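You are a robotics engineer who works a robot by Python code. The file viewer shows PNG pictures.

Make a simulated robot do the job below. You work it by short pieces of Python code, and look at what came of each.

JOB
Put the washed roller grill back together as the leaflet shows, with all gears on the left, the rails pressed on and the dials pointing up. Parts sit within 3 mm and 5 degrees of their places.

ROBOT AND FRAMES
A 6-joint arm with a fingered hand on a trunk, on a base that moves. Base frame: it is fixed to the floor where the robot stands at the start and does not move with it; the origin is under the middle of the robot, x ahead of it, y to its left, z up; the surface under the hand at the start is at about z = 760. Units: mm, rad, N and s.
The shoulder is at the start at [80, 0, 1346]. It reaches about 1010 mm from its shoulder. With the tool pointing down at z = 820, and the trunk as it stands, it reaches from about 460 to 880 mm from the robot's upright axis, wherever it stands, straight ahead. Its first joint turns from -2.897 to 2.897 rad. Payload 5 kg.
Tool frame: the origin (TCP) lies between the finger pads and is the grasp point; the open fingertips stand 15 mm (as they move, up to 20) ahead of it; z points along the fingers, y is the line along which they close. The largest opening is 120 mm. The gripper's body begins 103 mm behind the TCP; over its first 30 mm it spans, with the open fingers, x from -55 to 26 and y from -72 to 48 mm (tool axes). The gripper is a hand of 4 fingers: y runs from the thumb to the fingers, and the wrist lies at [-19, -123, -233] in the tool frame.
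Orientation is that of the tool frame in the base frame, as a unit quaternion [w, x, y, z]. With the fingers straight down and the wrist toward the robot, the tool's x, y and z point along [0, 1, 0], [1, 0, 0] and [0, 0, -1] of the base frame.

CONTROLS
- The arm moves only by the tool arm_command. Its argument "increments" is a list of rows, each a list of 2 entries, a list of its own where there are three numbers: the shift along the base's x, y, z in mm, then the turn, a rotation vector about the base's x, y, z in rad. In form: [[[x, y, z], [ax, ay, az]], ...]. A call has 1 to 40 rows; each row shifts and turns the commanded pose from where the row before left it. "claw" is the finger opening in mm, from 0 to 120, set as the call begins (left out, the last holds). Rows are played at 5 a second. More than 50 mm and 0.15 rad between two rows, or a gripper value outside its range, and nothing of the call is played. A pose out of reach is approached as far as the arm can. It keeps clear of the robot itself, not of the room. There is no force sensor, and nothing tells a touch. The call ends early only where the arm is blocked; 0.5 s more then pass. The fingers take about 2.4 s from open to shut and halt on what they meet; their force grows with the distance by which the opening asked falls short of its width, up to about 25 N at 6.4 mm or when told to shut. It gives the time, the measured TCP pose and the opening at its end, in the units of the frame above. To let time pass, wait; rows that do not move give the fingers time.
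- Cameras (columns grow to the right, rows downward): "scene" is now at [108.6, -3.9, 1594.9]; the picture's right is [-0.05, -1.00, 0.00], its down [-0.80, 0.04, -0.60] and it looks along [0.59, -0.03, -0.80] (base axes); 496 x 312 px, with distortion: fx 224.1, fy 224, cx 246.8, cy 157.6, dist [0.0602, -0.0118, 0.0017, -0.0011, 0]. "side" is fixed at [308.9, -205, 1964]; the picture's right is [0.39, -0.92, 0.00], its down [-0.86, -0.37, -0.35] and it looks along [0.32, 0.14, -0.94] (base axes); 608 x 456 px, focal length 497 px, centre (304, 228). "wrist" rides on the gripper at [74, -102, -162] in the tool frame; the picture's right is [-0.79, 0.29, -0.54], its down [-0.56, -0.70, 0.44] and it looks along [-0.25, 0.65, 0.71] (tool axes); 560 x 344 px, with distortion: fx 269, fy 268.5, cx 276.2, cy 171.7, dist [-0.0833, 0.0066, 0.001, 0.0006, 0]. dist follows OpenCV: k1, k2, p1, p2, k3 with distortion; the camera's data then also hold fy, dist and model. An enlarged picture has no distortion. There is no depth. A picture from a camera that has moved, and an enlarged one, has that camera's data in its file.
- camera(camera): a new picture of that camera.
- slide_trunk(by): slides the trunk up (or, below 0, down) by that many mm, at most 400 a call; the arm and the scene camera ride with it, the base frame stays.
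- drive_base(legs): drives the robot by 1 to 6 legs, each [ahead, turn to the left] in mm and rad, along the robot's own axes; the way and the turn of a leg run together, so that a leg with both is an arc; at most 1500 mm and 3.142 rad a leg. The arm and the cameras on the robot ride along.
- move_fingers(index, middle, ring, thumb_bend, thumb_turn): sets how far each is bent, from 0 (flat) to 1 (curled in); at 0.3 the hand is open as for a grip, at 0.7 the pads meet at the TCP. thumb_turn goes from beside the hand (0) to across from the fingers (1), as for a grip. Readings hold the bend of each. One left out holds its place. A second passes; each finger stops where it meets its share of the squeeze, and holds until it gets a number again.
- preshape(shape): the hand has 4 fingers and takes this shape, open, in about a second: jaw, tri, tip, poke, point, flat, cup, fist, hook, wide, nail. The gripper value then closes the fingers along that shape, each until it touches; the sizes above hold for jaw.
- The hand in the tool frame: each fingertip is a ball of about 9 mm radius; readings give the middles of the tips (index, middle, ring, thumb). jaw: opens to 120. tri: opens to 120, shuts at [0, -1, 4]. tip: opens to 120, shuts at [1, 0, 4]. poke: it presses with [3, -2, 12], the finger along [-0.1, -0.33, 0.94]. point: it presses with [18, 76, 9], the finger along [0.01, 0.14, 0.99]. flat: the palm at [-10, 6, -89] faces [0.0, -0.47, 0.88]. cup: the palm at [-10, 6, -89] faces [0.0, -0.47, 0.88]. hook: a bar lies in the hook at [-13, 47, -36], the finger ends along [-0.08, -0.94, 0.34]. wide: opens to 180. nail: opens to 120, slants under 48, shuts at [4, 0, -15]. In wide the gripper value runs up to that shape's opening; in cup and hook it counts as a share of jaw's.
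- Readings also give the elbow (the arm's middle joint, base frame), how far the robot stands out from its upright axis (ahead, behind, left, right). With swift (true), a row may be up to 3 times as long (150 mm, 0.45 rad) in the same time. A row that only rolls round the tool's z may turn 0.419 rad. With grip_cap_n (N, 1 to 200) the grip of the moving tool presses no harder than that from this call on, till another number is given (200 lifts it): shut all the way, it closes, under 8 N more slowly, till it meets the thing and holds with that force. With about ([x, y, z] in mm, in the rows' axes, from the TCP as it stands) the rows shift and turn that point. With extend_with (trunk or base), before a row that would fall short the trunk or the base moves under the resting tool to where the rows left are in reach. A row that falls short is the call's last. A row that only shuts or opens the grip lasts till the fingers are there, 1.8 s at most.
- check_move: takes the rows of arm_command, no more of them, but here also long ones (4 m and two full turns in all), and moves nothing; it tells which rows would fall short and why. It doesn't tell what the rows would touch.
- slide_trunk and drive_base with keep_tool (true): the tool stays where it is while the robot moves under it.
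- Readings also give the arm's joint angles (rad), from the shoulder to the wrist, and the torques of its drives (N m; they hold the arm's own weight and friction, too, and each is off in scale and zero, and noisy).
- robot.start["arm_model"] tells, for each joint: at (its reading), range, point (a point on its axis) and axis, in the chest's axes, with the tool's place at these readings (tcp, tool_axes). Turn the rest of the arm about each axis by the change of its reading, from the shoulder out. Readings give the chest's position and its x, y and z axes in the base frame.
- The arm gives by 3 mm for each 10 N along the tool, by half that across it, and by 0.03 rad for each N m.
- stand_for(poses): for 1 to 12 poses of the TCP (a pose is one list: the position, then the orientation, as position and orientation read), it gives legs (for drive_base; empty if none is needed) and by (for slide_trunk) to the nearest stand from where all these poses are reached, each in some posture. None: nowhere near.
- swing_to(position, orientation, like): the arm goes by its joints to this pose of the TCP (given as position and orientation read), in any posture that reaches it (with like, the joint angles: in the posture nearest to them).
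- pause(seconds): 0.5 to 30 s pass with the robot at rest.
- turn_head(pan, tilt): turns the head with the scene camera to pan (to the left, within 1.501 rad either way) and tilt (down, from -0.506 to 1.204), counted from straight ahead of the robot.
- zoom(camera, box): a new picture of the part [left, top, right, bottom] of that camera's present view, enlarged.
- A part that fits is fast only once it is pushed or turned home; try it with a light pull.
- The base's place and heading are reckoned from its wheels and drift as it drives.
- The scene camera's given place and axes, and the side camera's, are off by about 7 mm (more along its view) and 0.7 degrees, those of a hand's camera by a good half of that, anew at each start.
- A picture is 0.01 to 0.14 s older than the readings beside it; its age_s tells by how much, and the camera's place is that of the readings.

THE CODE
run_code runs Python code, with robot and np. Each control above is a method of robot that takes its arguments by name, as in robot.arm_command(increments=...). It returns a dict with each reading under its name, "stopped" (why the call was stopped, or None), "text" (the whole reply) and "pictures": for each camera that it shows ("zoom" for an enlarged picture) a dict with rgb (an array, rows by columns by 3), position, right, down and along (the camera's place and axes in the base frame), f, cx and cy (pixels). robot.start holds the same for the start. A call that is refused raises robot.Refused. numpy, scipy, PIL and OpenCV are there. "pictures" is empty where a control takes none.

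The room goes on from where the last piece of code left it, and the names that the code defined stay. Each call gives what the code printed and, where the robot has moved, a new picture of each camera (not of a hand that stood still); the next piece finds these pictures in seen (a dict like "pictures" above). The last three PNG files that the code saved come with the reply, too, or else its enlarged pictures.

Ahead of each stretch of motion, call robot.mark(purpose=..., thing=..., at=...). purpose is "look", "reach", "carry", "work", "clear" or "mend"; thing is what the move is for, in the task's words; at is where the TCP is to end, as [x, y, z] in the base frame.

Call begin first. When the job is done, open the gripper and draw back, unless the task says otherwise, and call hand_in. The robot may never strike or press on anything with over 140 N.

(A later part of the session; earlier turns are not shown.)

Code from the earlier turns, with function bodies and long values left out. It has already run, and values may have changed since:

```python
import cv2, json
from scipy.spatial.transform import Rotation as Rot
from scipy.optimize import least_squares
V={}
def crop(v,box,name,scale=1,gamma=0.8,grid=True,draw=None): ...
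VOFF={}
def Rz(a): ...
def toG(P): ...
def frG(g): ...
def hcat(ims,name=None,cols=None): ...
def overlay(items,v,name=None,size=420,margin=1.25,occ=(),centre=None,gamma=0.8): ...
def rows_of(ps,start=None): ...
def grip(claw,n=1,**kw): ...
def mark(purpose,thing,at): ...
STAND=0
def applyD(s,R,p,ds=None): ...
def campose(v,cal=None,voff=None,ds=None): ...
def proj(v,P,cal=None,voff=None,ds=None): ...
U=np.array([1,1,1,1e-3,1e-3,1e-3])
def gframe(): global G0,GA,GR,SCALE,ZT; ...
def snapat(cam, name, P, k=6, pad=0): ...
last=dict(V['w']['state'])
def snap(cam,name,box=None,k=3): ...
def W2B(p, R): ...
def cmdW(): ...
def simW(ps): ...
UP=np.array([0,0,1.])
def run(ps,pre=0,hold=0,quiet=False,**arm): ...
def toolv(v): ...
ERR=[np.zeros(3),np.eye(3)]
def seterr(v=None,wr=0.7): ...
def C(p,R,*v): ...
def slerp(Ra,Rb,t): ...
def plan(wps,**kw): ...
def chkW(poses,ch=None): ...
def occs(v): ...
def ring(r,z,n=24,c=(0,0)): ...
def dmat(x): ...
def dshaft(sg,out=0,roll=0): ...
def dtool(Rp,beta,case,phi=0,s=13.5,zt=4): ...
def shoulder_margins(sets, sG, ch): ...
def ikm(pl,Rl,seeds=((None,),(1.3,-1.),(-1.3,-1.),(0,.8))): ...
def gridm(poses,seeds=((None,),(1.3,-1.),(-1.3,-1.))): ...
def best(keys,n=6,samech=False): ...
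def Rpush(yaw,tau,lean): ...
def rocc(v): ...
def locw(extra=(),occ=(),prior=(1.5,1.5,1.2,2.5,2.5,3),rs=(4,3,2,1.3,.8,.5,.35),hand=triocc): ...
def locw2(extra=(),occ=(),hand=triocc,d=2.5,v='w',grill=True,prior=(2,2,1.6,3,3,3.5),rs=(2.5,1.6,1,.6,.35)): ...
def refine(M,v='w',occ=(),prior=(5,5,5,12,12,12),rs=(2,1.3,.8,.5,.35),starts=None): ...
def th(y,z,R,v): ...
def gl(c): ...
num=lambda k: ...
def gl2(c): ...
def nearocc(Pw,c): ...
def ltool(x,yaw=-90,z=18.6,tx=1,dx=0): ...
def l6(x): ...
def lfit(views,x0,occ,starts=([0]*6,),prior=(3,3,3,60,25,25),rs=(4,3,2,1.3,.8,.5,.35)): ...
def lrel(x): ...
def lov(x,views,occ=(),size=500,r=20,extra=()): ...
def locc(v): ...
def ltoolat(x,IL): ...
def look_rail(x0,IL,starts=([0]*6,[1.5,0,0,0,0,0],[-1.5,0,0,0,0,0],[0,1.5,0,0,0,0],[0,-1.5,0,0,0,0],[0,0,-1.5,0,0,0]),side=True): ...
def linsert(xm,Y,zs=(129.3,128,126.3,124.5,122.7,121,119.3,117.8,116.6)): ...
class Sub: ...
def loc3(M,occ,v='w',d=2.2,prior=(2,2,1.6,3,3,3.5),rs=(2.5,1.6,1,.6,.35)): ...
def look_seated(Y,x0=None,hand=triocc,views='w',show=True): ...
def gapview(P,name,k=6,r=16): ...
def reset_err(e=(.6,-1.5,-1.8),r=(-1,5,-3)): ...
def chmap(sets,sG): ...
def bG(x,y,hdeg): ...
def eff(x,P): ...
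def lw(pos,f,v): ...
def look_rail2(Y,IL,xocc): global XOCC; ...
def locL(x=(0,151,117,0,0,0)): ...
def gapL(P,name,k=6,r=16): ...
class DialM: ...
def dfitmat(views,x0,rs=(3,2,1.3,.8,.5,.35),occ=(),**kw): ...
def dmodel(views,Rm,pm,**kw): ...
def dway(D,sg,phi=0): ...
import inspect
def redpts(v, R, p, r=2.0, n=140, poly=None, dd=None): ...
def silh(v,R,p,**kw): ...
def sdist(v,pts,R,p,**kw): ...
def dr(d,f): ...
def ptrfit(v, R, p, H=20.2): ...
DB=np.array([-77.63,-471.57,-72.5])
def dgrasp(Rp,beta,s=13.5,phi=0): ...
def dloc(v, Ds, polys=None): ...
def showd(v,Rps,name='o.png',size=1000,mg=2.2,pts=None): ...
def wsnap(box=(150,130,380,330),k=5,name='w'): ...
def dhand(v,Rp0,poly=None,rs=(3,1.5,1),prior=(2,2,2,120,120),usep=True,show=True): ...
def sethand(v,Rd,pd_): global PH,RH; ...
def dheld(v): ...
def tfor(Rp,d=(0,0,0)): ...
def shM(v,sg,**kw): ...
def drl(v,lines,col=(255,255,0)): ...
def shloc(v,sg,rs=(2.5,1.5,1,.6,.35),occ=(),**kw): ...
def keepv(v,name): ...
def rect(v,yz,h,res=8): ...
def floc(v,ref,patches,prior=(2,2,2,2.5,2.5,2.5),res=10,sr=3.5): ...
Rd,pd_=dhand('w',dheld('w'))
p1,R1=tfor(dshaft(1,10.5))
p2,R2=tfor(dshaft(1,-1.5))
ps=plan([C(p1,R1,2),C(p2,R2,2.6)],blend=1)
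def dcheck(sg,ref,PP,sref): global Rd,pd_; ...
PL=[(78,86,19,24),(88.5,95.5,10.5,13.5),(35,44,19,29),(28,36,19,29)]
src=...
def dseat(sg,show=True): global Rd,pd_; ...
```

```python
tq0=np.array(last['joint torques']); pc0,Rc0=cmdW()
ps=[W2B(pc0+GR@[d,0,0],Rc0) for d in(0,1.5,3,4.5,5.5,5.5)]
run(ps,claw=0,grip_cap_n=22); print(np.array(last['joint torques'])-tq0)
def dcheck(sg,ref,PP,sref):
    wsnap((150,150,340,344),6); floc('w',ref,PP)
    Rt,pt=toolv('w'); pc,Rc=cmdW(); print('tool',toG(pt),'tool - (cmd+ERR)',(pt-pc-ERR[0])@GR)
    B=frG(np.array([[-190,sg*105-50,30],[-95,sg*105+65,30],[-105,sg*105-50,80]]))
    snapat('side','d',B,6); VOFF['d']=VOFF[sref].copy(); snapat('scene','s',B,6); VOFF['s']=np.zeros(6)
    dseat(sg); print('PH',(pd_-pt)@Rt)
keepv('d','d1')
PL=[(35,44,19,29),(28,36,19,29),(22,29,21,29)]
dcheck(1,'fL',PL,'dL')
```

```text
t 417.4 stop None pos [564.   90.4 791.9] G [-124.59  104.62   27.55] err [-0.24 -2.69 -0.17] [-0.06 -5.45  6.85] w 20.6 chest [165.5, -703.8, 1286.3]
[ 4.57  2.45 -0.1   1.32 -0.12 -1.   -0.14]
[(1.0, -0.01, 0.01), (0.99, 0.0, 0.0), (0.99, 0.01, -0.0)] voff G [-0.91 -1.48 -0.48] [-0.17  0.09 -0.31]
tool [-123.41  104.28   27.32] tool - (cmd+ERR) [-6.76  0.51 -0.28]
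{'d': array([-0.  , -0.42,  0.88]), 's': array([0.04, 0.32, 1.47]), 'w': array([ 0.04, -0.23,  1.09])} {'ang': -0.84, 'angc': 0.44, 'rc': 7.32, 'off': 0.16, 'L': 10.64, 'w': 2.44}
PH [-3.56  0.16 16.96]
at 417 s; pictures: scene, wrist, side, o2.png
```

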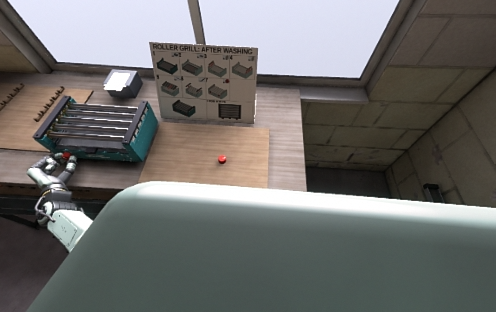

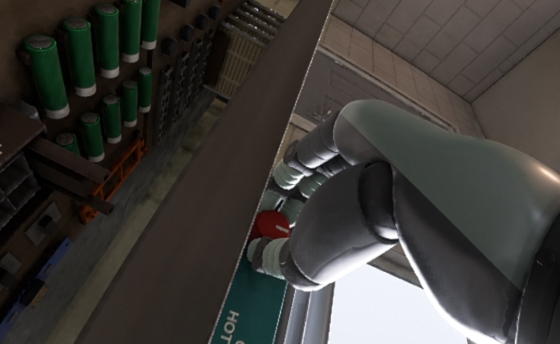

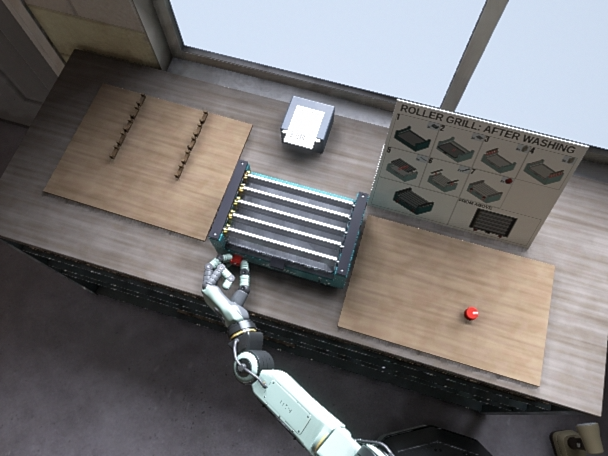

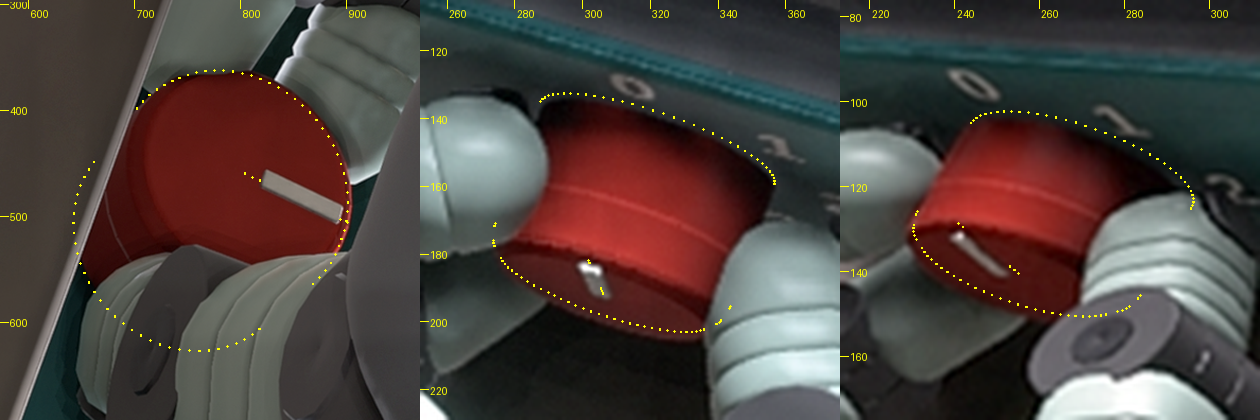

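```python
keepv('d','d2')
ps=[W2B(pc0+GR@[d,0,0],Rc0) for d in(7.5,10,12,13.5,13.5)]
run(ps); print(np.array(last['joint torques'])-tq0)
dcheck(1,'fL',PL,'dL')
def dshift(v,ref,P,h=14):
    a,b=[np.float32(cv2.getRectSubPix(V[x]['rgb'].astype(np.float32).mean(2),(2*h,2*h),tuple(map(float,proj(x,frG(P))-.5)))) for x in(ref,v)]
    w=np.eye(2,3,dtype=np.float32); cc,w=cv2.findTransformECC(a,b,w,cv2.MOTION_TRANSLATION,(3,100,1e-6),None,3); Rc,pc=campose(v); k=V[v]['f']/((frG(P)-pc)@Rc[:,2])
    return ((Rc[:,:2]@w[:,2]/k)@GR).round(2),round(cc,3)
for P in([-125,105,35],[-105,150,120],[-100,155,127],[-105,70,57]): print(P,dshift('d','d1',P))
```

```text
t 418.5 stop None pos [566.3  93.4 792.4] G [-121.99  107.36   28.05] err [-5.89 -0.54  0.33] [ 1.54 -6.92  8.01] w 22.1 chest [163.3, -704.4, 1284.7]
[ 8.73  3.47  0.29  1.52 -0.02 -1.58 -0.25]
[(0.99, -0.01, 0.0), (0.99, 0.0, 0.01), (0.99, 0.01, 0.0)] voff G [-1.39 -0.45 -0.97] [ 0.    0.19 -0.01]
tool [-121.54  105.26   26.85] tool - (cmd+ERR) [-12.89   1.5   -0.75]
{'d': array([ 0.  , -0.16,  0.12]), 's': array([0.05, 0.51, 0.82]), 'w': array([ 0.02, -0.02,  0.64])} {'ang': -0.93, 'angc': 0.37, 'rc': 7.37, 'off': 0.17, 'L': 10.71, 'w': 2.47}
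PH [-3.76 -0.56 15.47]
[-125, 105, 35] (array([0.75, 0.37, 0.31]), 0.991)
[-105, 150, 120] (array([ 0.98, -3.59, -0.05]), 0.976)
[-100, 155, 127] (array([0.9 , 0.23, 0.35]), 0.995)
[-105, 70, 57] (array([ 0.63, -1.85,  0.02]), 0.777)
at 419 s; pictures: scene, wrist, side, o2.png
```

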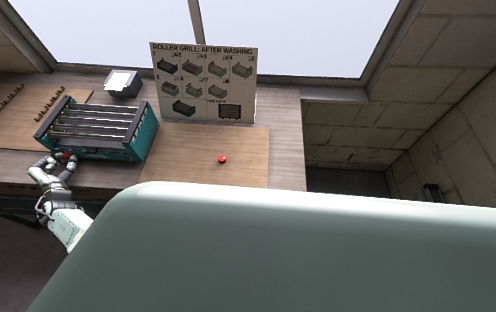

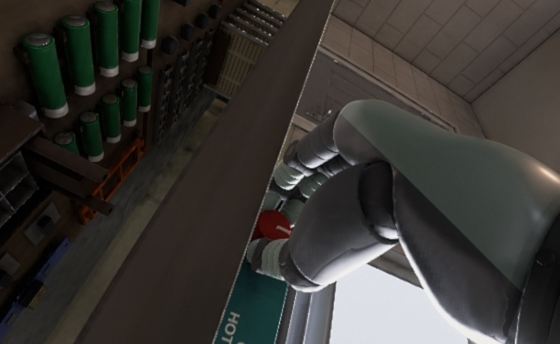

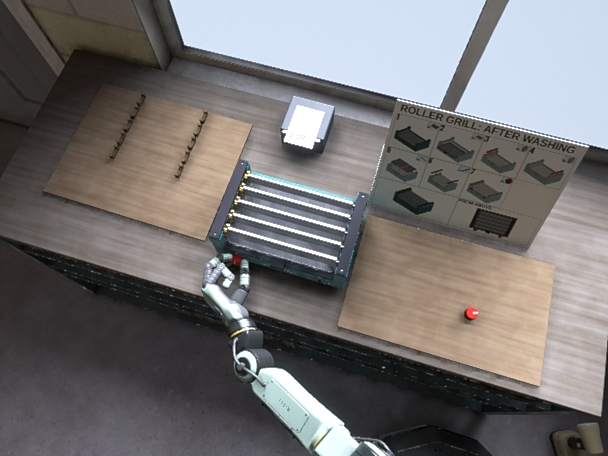

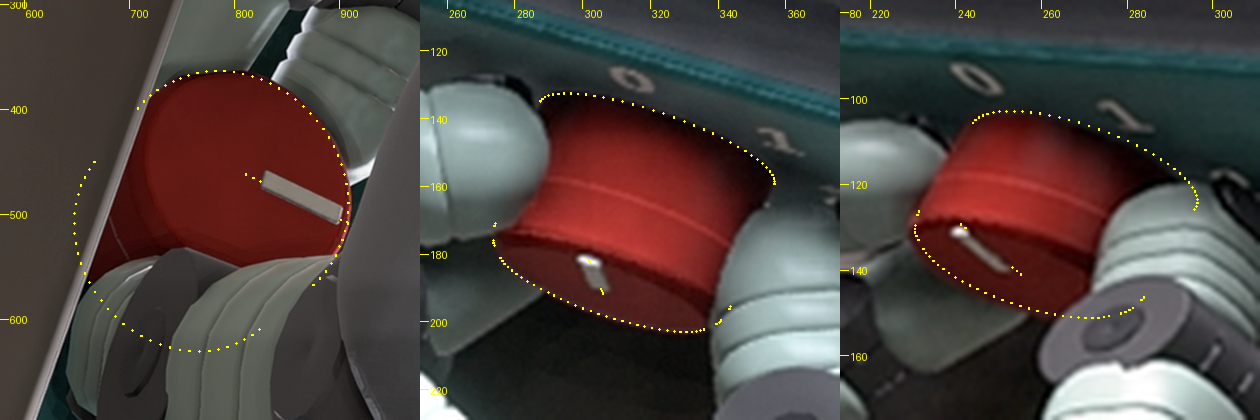

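```python
keepv('d','d3')
ps=[W2B(pc0+GR@[d,0,0],Rc0) for d in(9,3,-1,-3,-4.5)]
run(ps); print(np.array(last['joint torques'])-tq0)
dcheck(1,'fL',PL,'dL')
for ref in('d1','d3'):
    for P in([-125,105,35],[-100,155,127],[-105,105,50]): print(ref,P,dshift('d',ref,P,h=14 if P[2]!=50 else 8))
```

```text
t 419.7 stop None pos [565.   92.2 792. ] G [-123.4   106.31   27.65] err [10.7   0.18 -0.07] [ 3.92 -7.95  2.19] w 20.9 chest [166.6, -702.1, 1285.5]
[-4.62 -1.92  0.    0.19 -0.1   0.23 -0.08]
[(0.99, -0.01, 0.0), (0.99, 0.0, 0.0), (0.99, 0.01, 0.01)] voff G [-1.21 -0.52 -0.67] [ 0.07  0.13 -0.03]
tool [-123.8   103.87   27.49] tool - (cmd+ERR) [ 2.86  0.1  -0.11]
{'d': array([ 0.  , -0.17,  0.04]), 's': array([0.06, 0.59, 0.64]), 'w': array([ 0.05, -0.19,  0.81])} {'ang': -1.06, 'angc': 0.99, 'rc': 7.37, 'off': 0.26, 'L': 10.67, 'w': 2.47}
PH [-3.49  0.7  17.66]
d1 [-125, 105, 35] (array([0.74, 0.18, 0.29]), 0.984)
d1 [-100, 155, 127] (array([0.95, 0.28, 0.37]), 0.996)
d1 [-105, 105, 50] (array([0.82, 0.43, 0.34]), 0.931)
d3 [-125, 105, 35] (array([-0.02, -0.19, -0.03]), 0.979)
d3 [-100, 155, 127] (array([0.05, 0.04, 0.02]), 0.994)
d3 [-105, 105, 50] (array([0.06, 0.08, 0.03]), 0.985)
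at 420 s; pictures: scene, wrist, side, o2.png
```

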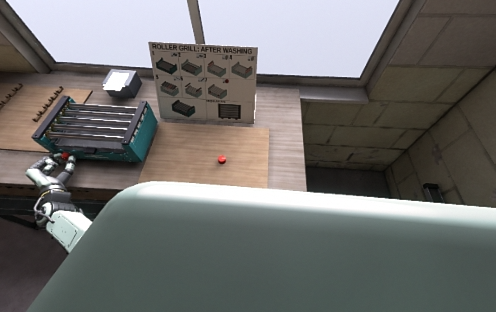

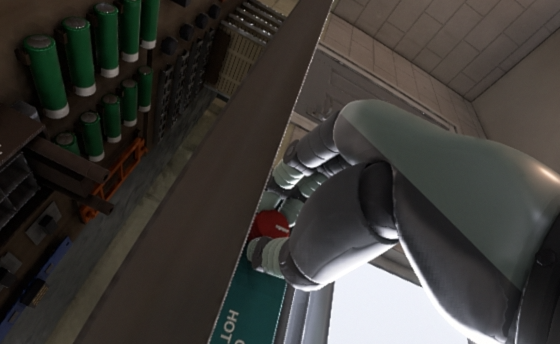

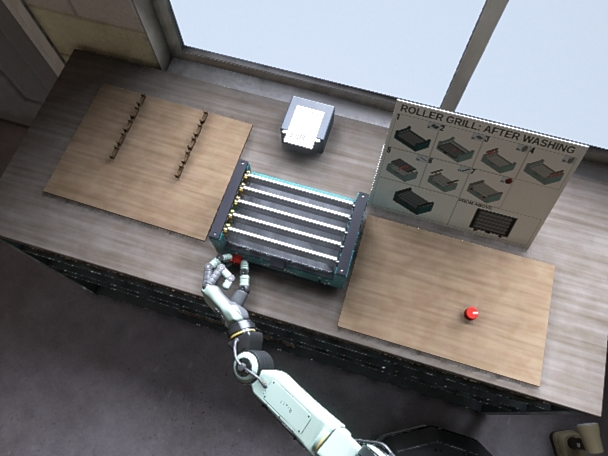

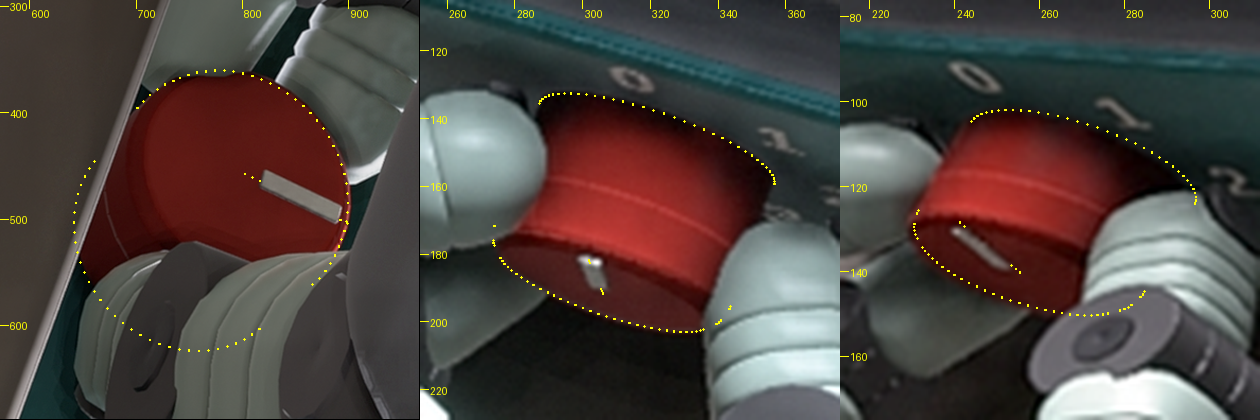

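```python
HP=np.array([[11,31,5,10],[-11,31,4,10],[0,-31,4,12],[11,55,-30,13],[-11,55,-30,13],[12,60,-60,15],[-35,45,-70,15],[0,-48,-25,15],[0,-62,-60,20],[10,30,-110,25],[-40,30,-110,25],[10,-55,-110,25],[74,-102,-162,32],[-19,-123,-233,55]],float)
def clear_(ps):
    out=[]
    for p,R in ps:
        Rw,pw=applyD(STAND,R,p); pw=pw+ERR[0]; g=toG(HP[:,:3]@Rw.T+pw); r=HP[:,3]
        dt=np.hypot(np.maximum(-219-g[:,0],0),np.maximum(g[:,2],0))-r-4*(g[:,1]<-180); dg=np.linalg.norm(np.maximum(np.abs(g-[0,0,64])-[117,165,64],0),axis=1)-r
        out.append((round(dt.min()),int(dt.argmin()),round(dg.min()),int(dg.argmin())))
    return out
pcn,Rcn=cmdW(); pcn=pcn+GR@[2.5,0,0]
b,Rb=dgrasp(dmat(DB),14); R0=ERR[1]@Rcn; p0=pcn+ERR[0]; g=toG(b); print(g,toG(p0))
W=[(p0+GR@[-28,0,2],R0,14),(frG([-178,40,55]),R0),(frG([-182,-130,85]),slerp(R0,Rb,.2)),(frG([-155,-330,100]),slerp(R0,Rb,.6)),(b+GR@[-12,18,62],Rb),(b+28*UP,Rb,20)]
ps=plan([C(*w) for w in W],start=W2B(pcn,Rcn)); print(clear_(ps)); m,el,q=simW(ps); print(np.round(m,2))
print(robot.check_move(increments=rows_of(ps+[W2B(*C(b,Rb))]))['text'][:400])
h2,Rh2=dgrasp(dshaft(-1,30),12); print(chkW([C(*w[:2]) for w in W]+[C(b,Rb),C(b+25*UP,Rb),C(frG([-150,-330,88]),slerp(Rb,Rh2,.6)),C(h2+23*UP,Rh2),C(*dgrasp(dshaft(-1,-14),11))]))
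```

```text
[ -78.59 -473.01   21.87] [-124.16  103.77   27.6 ]
22 rows, least margin 0.32 at 13
[(8, 0, -2, 2), (9, 0, 13, 2), (21, 0, 31, 2), (35, 0, 43, 1), (45, 0, 44, 1), (54, 0, 43, 1), (60, 2, 41, 1), (64, 2, 37, 1), (62, 2, 31, 1), (64, 2, 29, 1), (65, 2, 37, 4), (67, 2, 54, 3), (70, 2, 82, 3), (70, 2, 108, 5), (69, 2, 134, 5), (68, 2, 160, 5), (66, 2, 186, 5), (65, 2, 213, 3), (64, 2, 239, 3), (52, 1, 263, 3), (36, 1, 272, 3), (29, 1, 275, 3)]
[0.57 0.65 0.95 1.2  1.14 0.97 0.83 0.7  0.6  0.52 0.45 0.38 0.34 0.32 0.32 0.35 0.38 0.43 0.41 0.4  0.44 0.46]
every row is in reach
fingertips at the last pose, as now bent (base frame): [[682.0, -460.0, 785.0], [691.0, -479.0, 781.0], [685.0, -526.0, 855.0], [651.0, -484.0, 784.0]]
every row is in reach
at 420 s; pictures: scene, wrist, side
```

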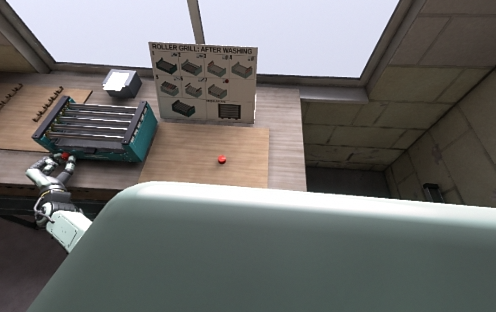

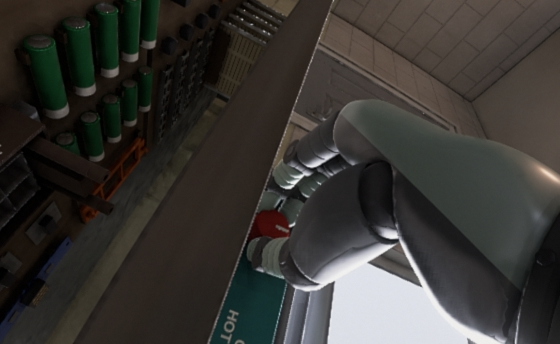

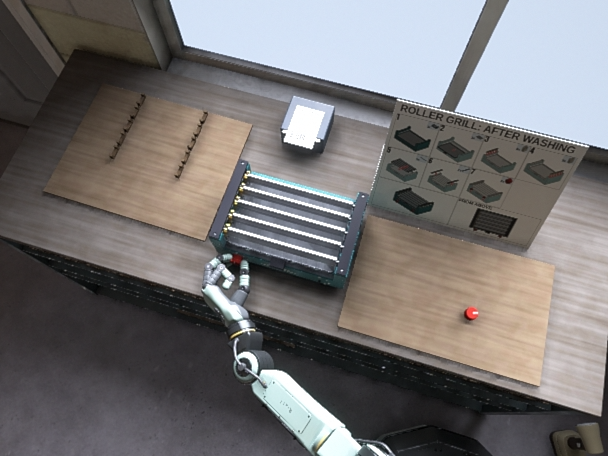

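```python
mark('clear','dial',W2B(*C(p0+GR@[-34,0,2],R0))[0])
grip(40,1,grip_cap_n=12)
W[0]=(p0+GR@[-36,0,2],R0,16)
ps=plan([C(*w) for w in W])
mark('reach','dial',W2B(b,Rb)[0]); run(ps)
wsnap((170,150,360,330),6); crop('w',None,'full.png',0.9)
```

```text
t 421.2 stop None pos [560.9  91.3 792.4] G [-127.58  105.84   28.05] err [ 6.6  -0.72  0.33] [ 4.19 -7.99  5.  ] w 41.7 chest [165.6, -703.7, 1285.2]
[[10.8, 28.9, 4.4], [-10.7, 29.2, 4.5], [-33.8, -8.0, -66.5], [-0.6, -30.8, 3.6]] [0.56, 0.56, 0.96, 0.55, 1.0]
22 rows, least margin 0.32 at 13
t 426.2 stop None pos [ 670.7 -477.6  814.2] G [ -78.36 -471.46   49.85] err [ 7.09 -1.26 -0.13] [ -3.46  -4.51 -10.69] w 41.3 chest [165.7, -703.9, 1285.2]
at 426 s; pictures: scene, wrist, side, full.png
```

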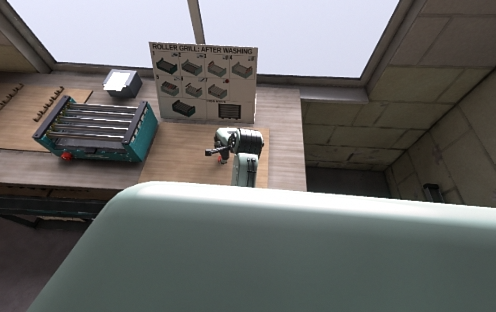

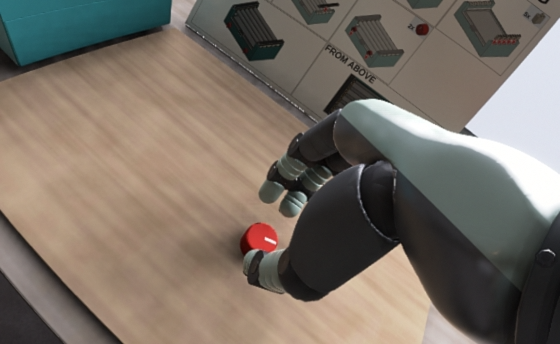

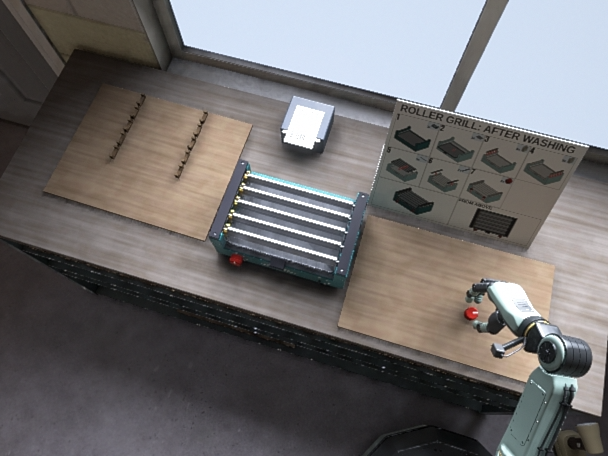

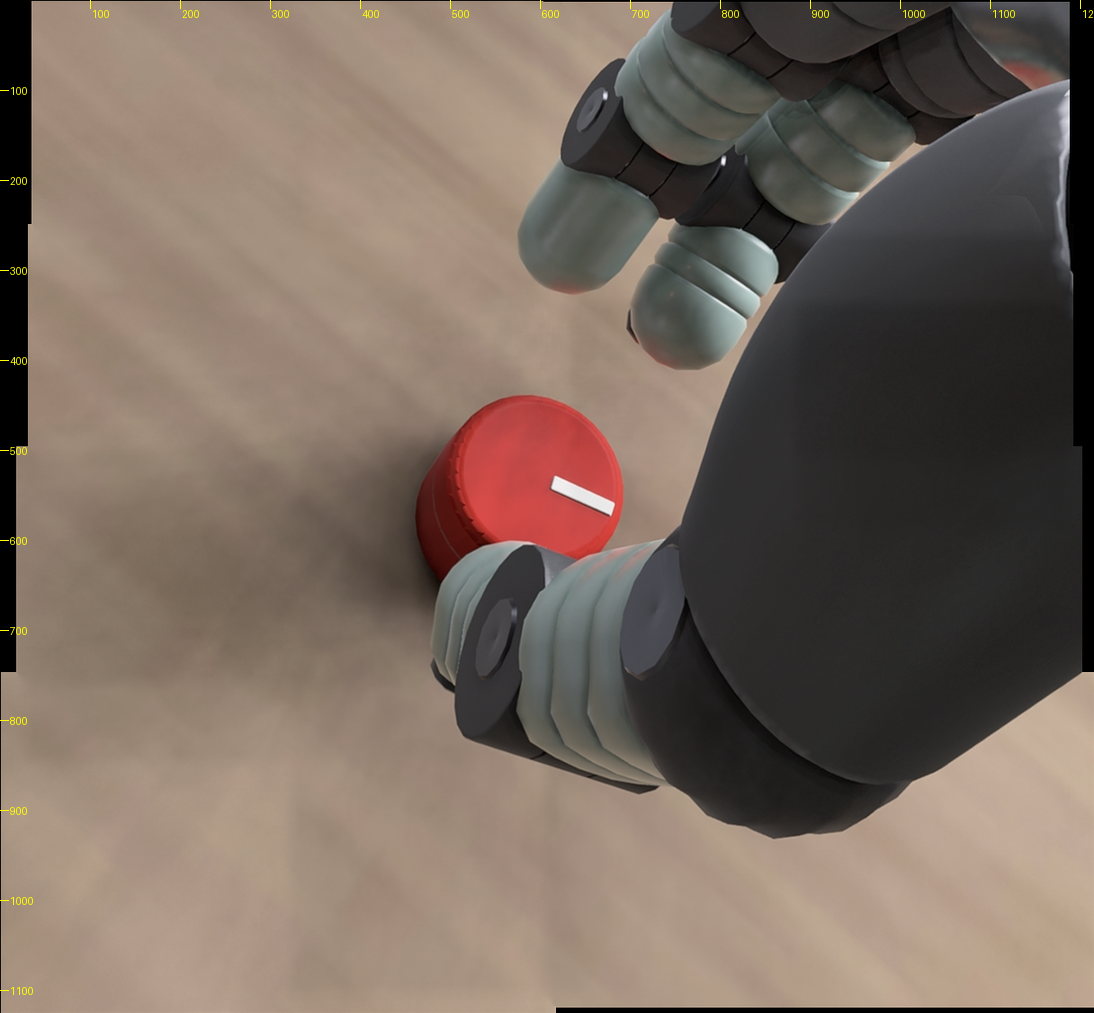

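```python
pts=dloc('w',[DB]); Rt,pt=toolv('w'); print('tool',toG(pt),'goal',toG(b),Rot.from_matrix(Rt@Rb.T).as_rotvec()@GR*1e3, ptrfit('w',*dmat(DB),19.75))
showd('w',[dmat(DB)],size=600)
snap('wrist','lf',[190,0,540,130],4); crop('lf',None,'lf.png',0.8)
snapat('scene','s',frG(np.array([[-130,80,5],[-100,130,60]])),6); VOFF['s']=np.zeros(6); snapat('side','d',frG(np.array([[-130,80,5],[-100,130,60]])),6); VOFF['d']=VOFF['dL'].copy()
hcat([crop(v,np.r_[proj(v,frG([-115,105,28]))-70,proj(v,frG([-115,105,28]))+70],None,4) for v in 'sd'],'o2.png')
```

```text
cam shift G [-0.96  0.87 -1.27] n [99] med 0.03442177854841444
tool [ -79.23 -471.78   49.4 ] goal [ -78.59 -473.01   21.87] [ -7.91  -1.31 -14.07] {'ang': np.float64(-0.09025407981827899), 'angc': np.float64(0.9682960411447052), 'rc': np.float64(7.290045254157405), 'off': np.float64(0.13470026026532686), 'L': np.float64(10.480354778192945), 'w': np.float64(2.265557797623917)}
at 426 s; pictures: o.png, lf.png, o2.png
```

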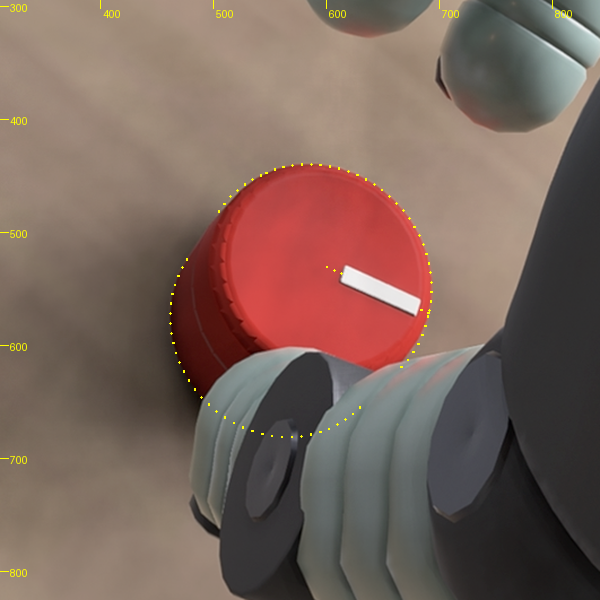

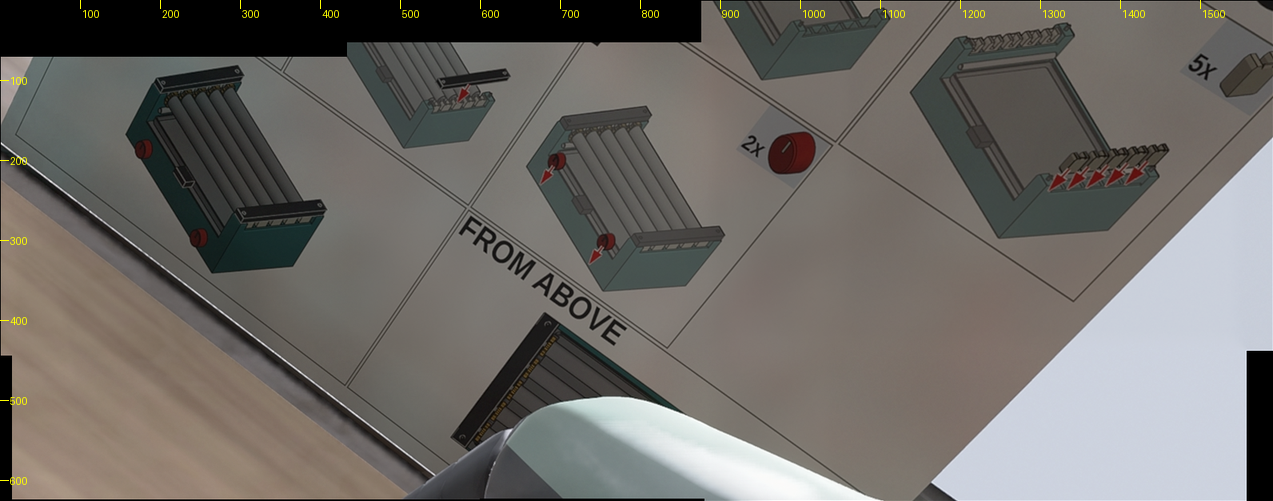

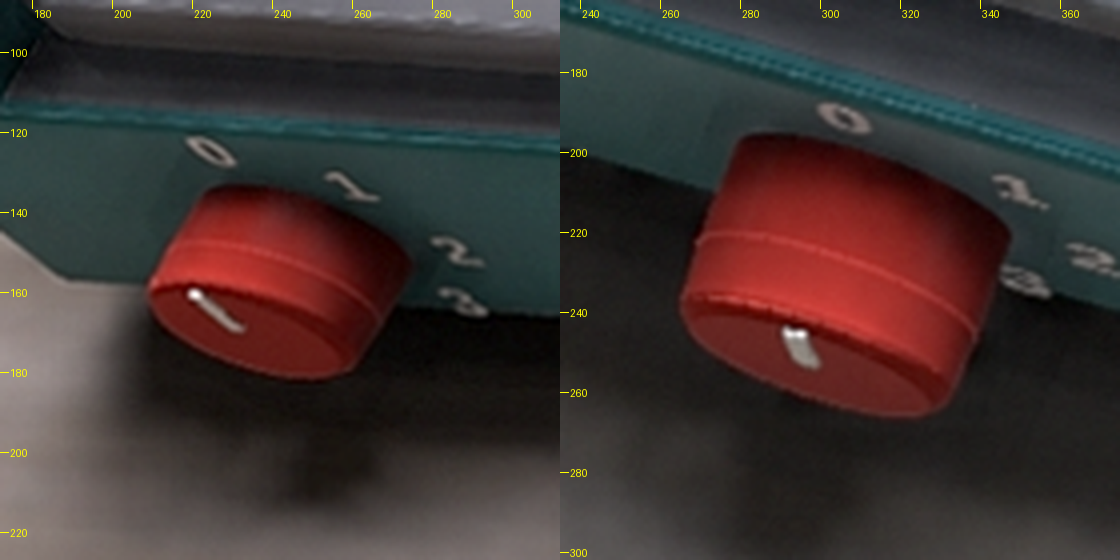

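```python
seterr('w')
ps=plan([C(b+12*UP,Rb,14),C(b,Rb,8)],blend=5); run(ps)
wsnap((200,150,340,300),6); pts=dloc('w',[DB]); Rt,pt=toolv('w'); print('tool',toG(pt),'goal',toG(b),Rot.from_matrix(Rt@Rb.T).as_rotvec()@GR*1e3)
Rq,pq=dmat(DB); print('tips',(np.array(last['fingertips'])@Rt.T+pt-pq)@Rq)
showd('w',[dmat(DB)],size=700)
```

```text
err G [ 5.89 -0.35 -0.58] [-3.02 -6.1  -8.21]
4 rows, least margin 0.48 at 0
t 427.3 stop None pos [ 672.9 -478.3  787.1] G [ -76.25 -472.39   22.75] err [ 8.52 -0.8   0.3 ] [ -1.5   -4.07 -12.04] w 41.3 chest [165.7, -703.7, 1285.2]
cam shift G [ 0.18  0.99 -1.33] n [125] med 0.02934233866514733
tool [ -78.66 -472.7    21.83] goal [ -78.59 -473.01   21.87] [-0.62 -2.27 -3.47]
tips [[-10.68  27.62  16.22]
 [ 10.9   28.35  11.39]
 [ 49.08 -11.    74.44]
 [ -0.35 -30.81  14.52]]
at 427 s; pictures: scene, wrist, side, o.png
```

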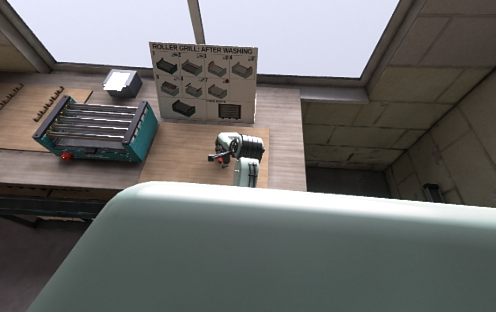

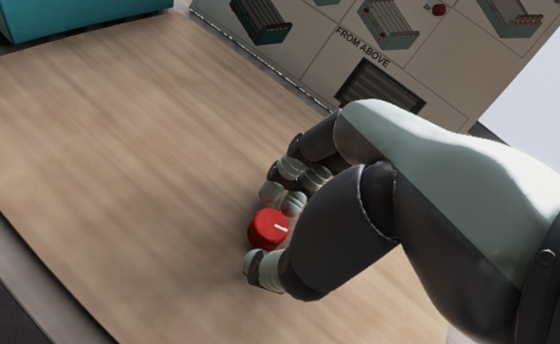

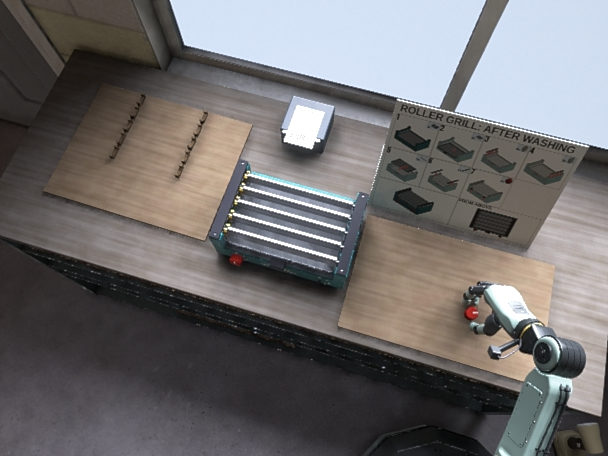

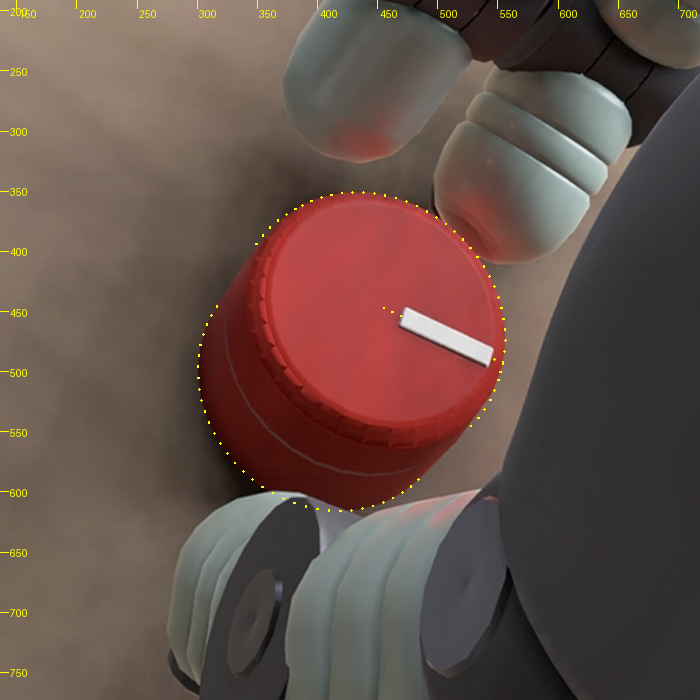

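```python
seterr('w'); vo=VOFF['w'].copy()
grip(0,1,grip_cap_n=12)
wsnap((200,150,340,300),6); VOFF['w']=vo
Rd,pd_=dhand('w',dmat(DB)); sethand('w',Rd,pd_)
h,Rh=tfor(dshaft(-1,30),(0,0,23)); g=toG(b)
W=[C(b+22*UP,Rb,22),C(frG([g[0]-30,g[1]+35,72]),slerp(Rb,Rh,.22)),C(frG([-165,-300,85]),slerp(Rb,Rh,.7)),C(frG([-175,-170,66]),Rh),C(h,Rh,30)]
ps=plan(W); print(toG(h)); print(clear_(ps)); print(np.round(simW(ps)[0],2)); t=robot.check_move(increments=rows_of(ps))['text']; print(t[:200])
```

```text
err G [ 5.81 -0.03 -0.61] [-2.74 -6.54 -9.22]
t 428.6 stop None pos [ 672.9 -478.4  787.3] G [ -76.26 -472.49   22.95] err [ 8.52 -0.9   0.5 ] [ -2.58  -5.74 -12.17] w 24.1 chest [165.7, -703.8, 1285.2]
[[10.5, 17.4, 5.3], [-12.0, 19.0, 4.2], [-32.4, -7.6, -66.7], [-0.6, -24.4, 3.0]] [0.64, 0.64, 0.96, 0.6, 1.0]
x [ 0.84 -2.96 -0.09 -5.77  9.27] sd [0.07 0.22 0.33 9.55 6.42] n 125 in 93 {'ang': 1.72, 'angc': 1.78, 'rc': 7.31, 'off': 0.01, 'L': 10.4, 'w': 2.23}
PH [-4.21 -1.65 17.65] tilt 13.358809443203434 0.449879698185821 ptr 1.9383360070942448
19 rows, least margin 0.34 at 7
[-153.16 -103.5    50.73]
[(12, 1, 275, 3), (29, 2, 263, 3), (35, 2, 246, 5), (41, 2, 228, 5), (46, 2, 207, 5), (47, 2, 183, 5), (49, 2, 159, 5), (50, 2, 136, 5), (52, 2, 117, 5), (54, 2, 102, 5), (56, 2, 90, 3), (56, 2, 76, 4), (55, 2, 62, 4), (53, 2, 48, 1), (50, 2, 37, 1), (45, 0, 38, 1), (39, 0, 32, 1), (32, 0, 23, 2), (30, 0, 20, 2)]
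[0.5  0.5  0.53 0.46 0.41 0.38 0.36 0.34 0.34 0.35 0.37 0.41 0.46 0.53 0.61 0.7  0.79 0.88 0.92]
every row is in reach
fingertips at the last pose, as now bent (base frame): [[557.0, -102.0, 806.0], [561.0, -100.0, 827.0], [501.0, -137.0, 864.0], [563.0, -143.0, 815.0]]
at 429 s; pictures: scene, wrist, side, o.png
```

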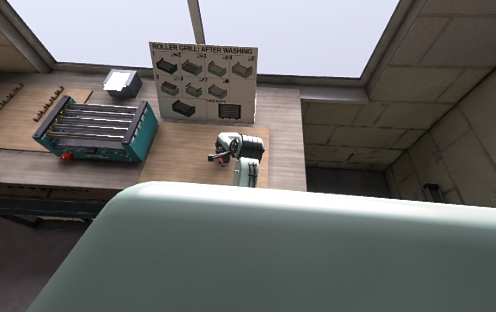

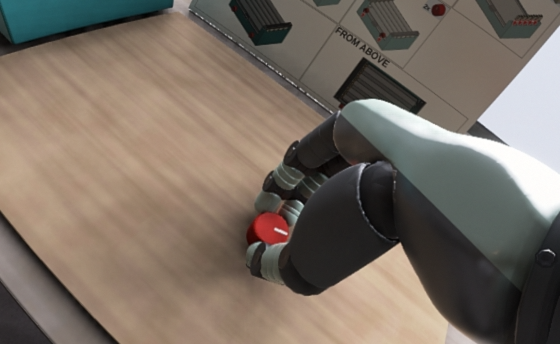

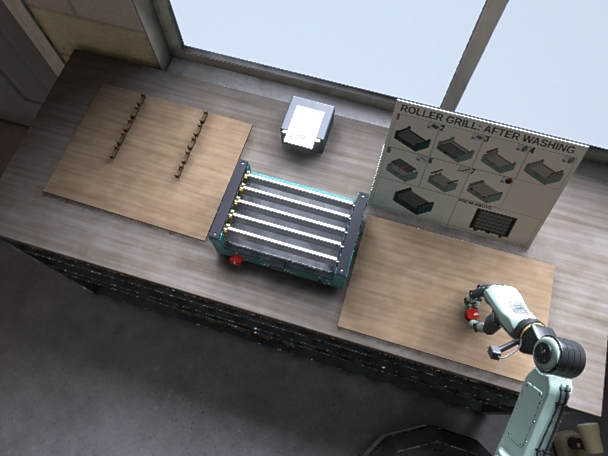

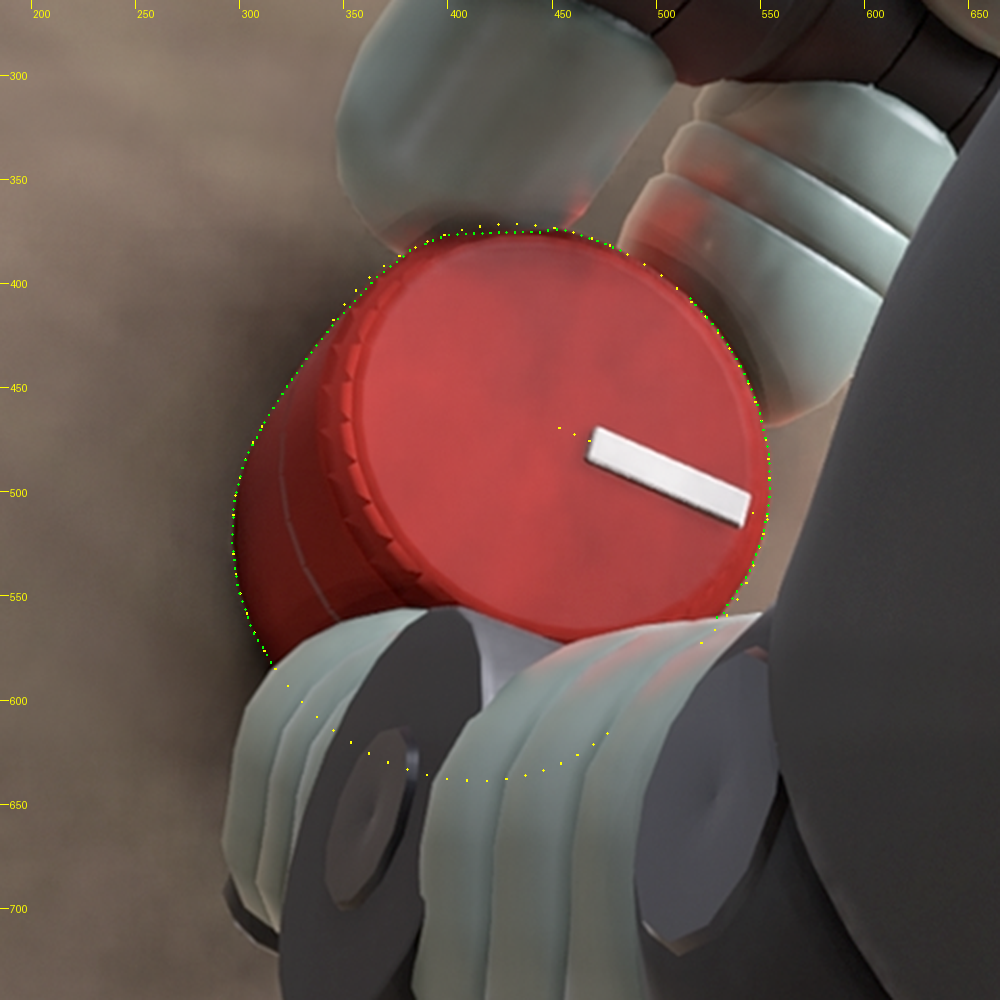

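```python
mark('carry','dial',W2B(*tfor(dshaft(-1,0)))[0]); run(ps)
wsnap((150,150,340,344),6)
crop('w',None,'full.png',1.0,gamma=0.55)
Rd,pd_=dhand('w',dheld('w')); sethand('w',Rd,pd_); print(toG(pd_),GR.T@Rd)
B=frG(np.array([[-190,-165,30],[-95,-50,30],[-105,-165,80]]))
snapat('side','d',B,6); VOFF['d']=VOFF['dB'].copy(); snapat('scene','s',B,6); VOFF['s']=np.zeros(6)
hcat([overlay([(shM(v,-1),*dshaft(-1))],v,None,size=420,margin=2.2,gamma=.55) for v in 'wds'],'o2.png')
```

```text
t 432.9 stop None pos [ 558.1 -119.5  815.5] G [-152.58 -103.49   51.15] err [ 7.17 -1.15 -0.19] [ 9.14 -1.85  3.33] w 21.5 chest [165.6, -703.9, 1285.2]
x [  0.46   1.27  -1.01 -10.21  14.93] sd [0.08 0.22 0.34 9.62 6.46] n 129 in 95 {'ang': 1.47, 'angc': 1.73, 'rc': 7.41, 'off': 0.03, 'L': 10.7, 'w': 2.47}
PH [-4.69 -0.5  18.58] tilt 12.521912449241482 1.0632730170045492 ptr 3.3958460514697992
[-132.55 -104.78   52.28] [[ 0.01  0.   -1.  ]
 [ 0.02  1.    0.  ]
 [ 1.   -0.02  0.01]]
at 433 s; pictures: scene, wrist, side, full.png, o.png, o2.png
```

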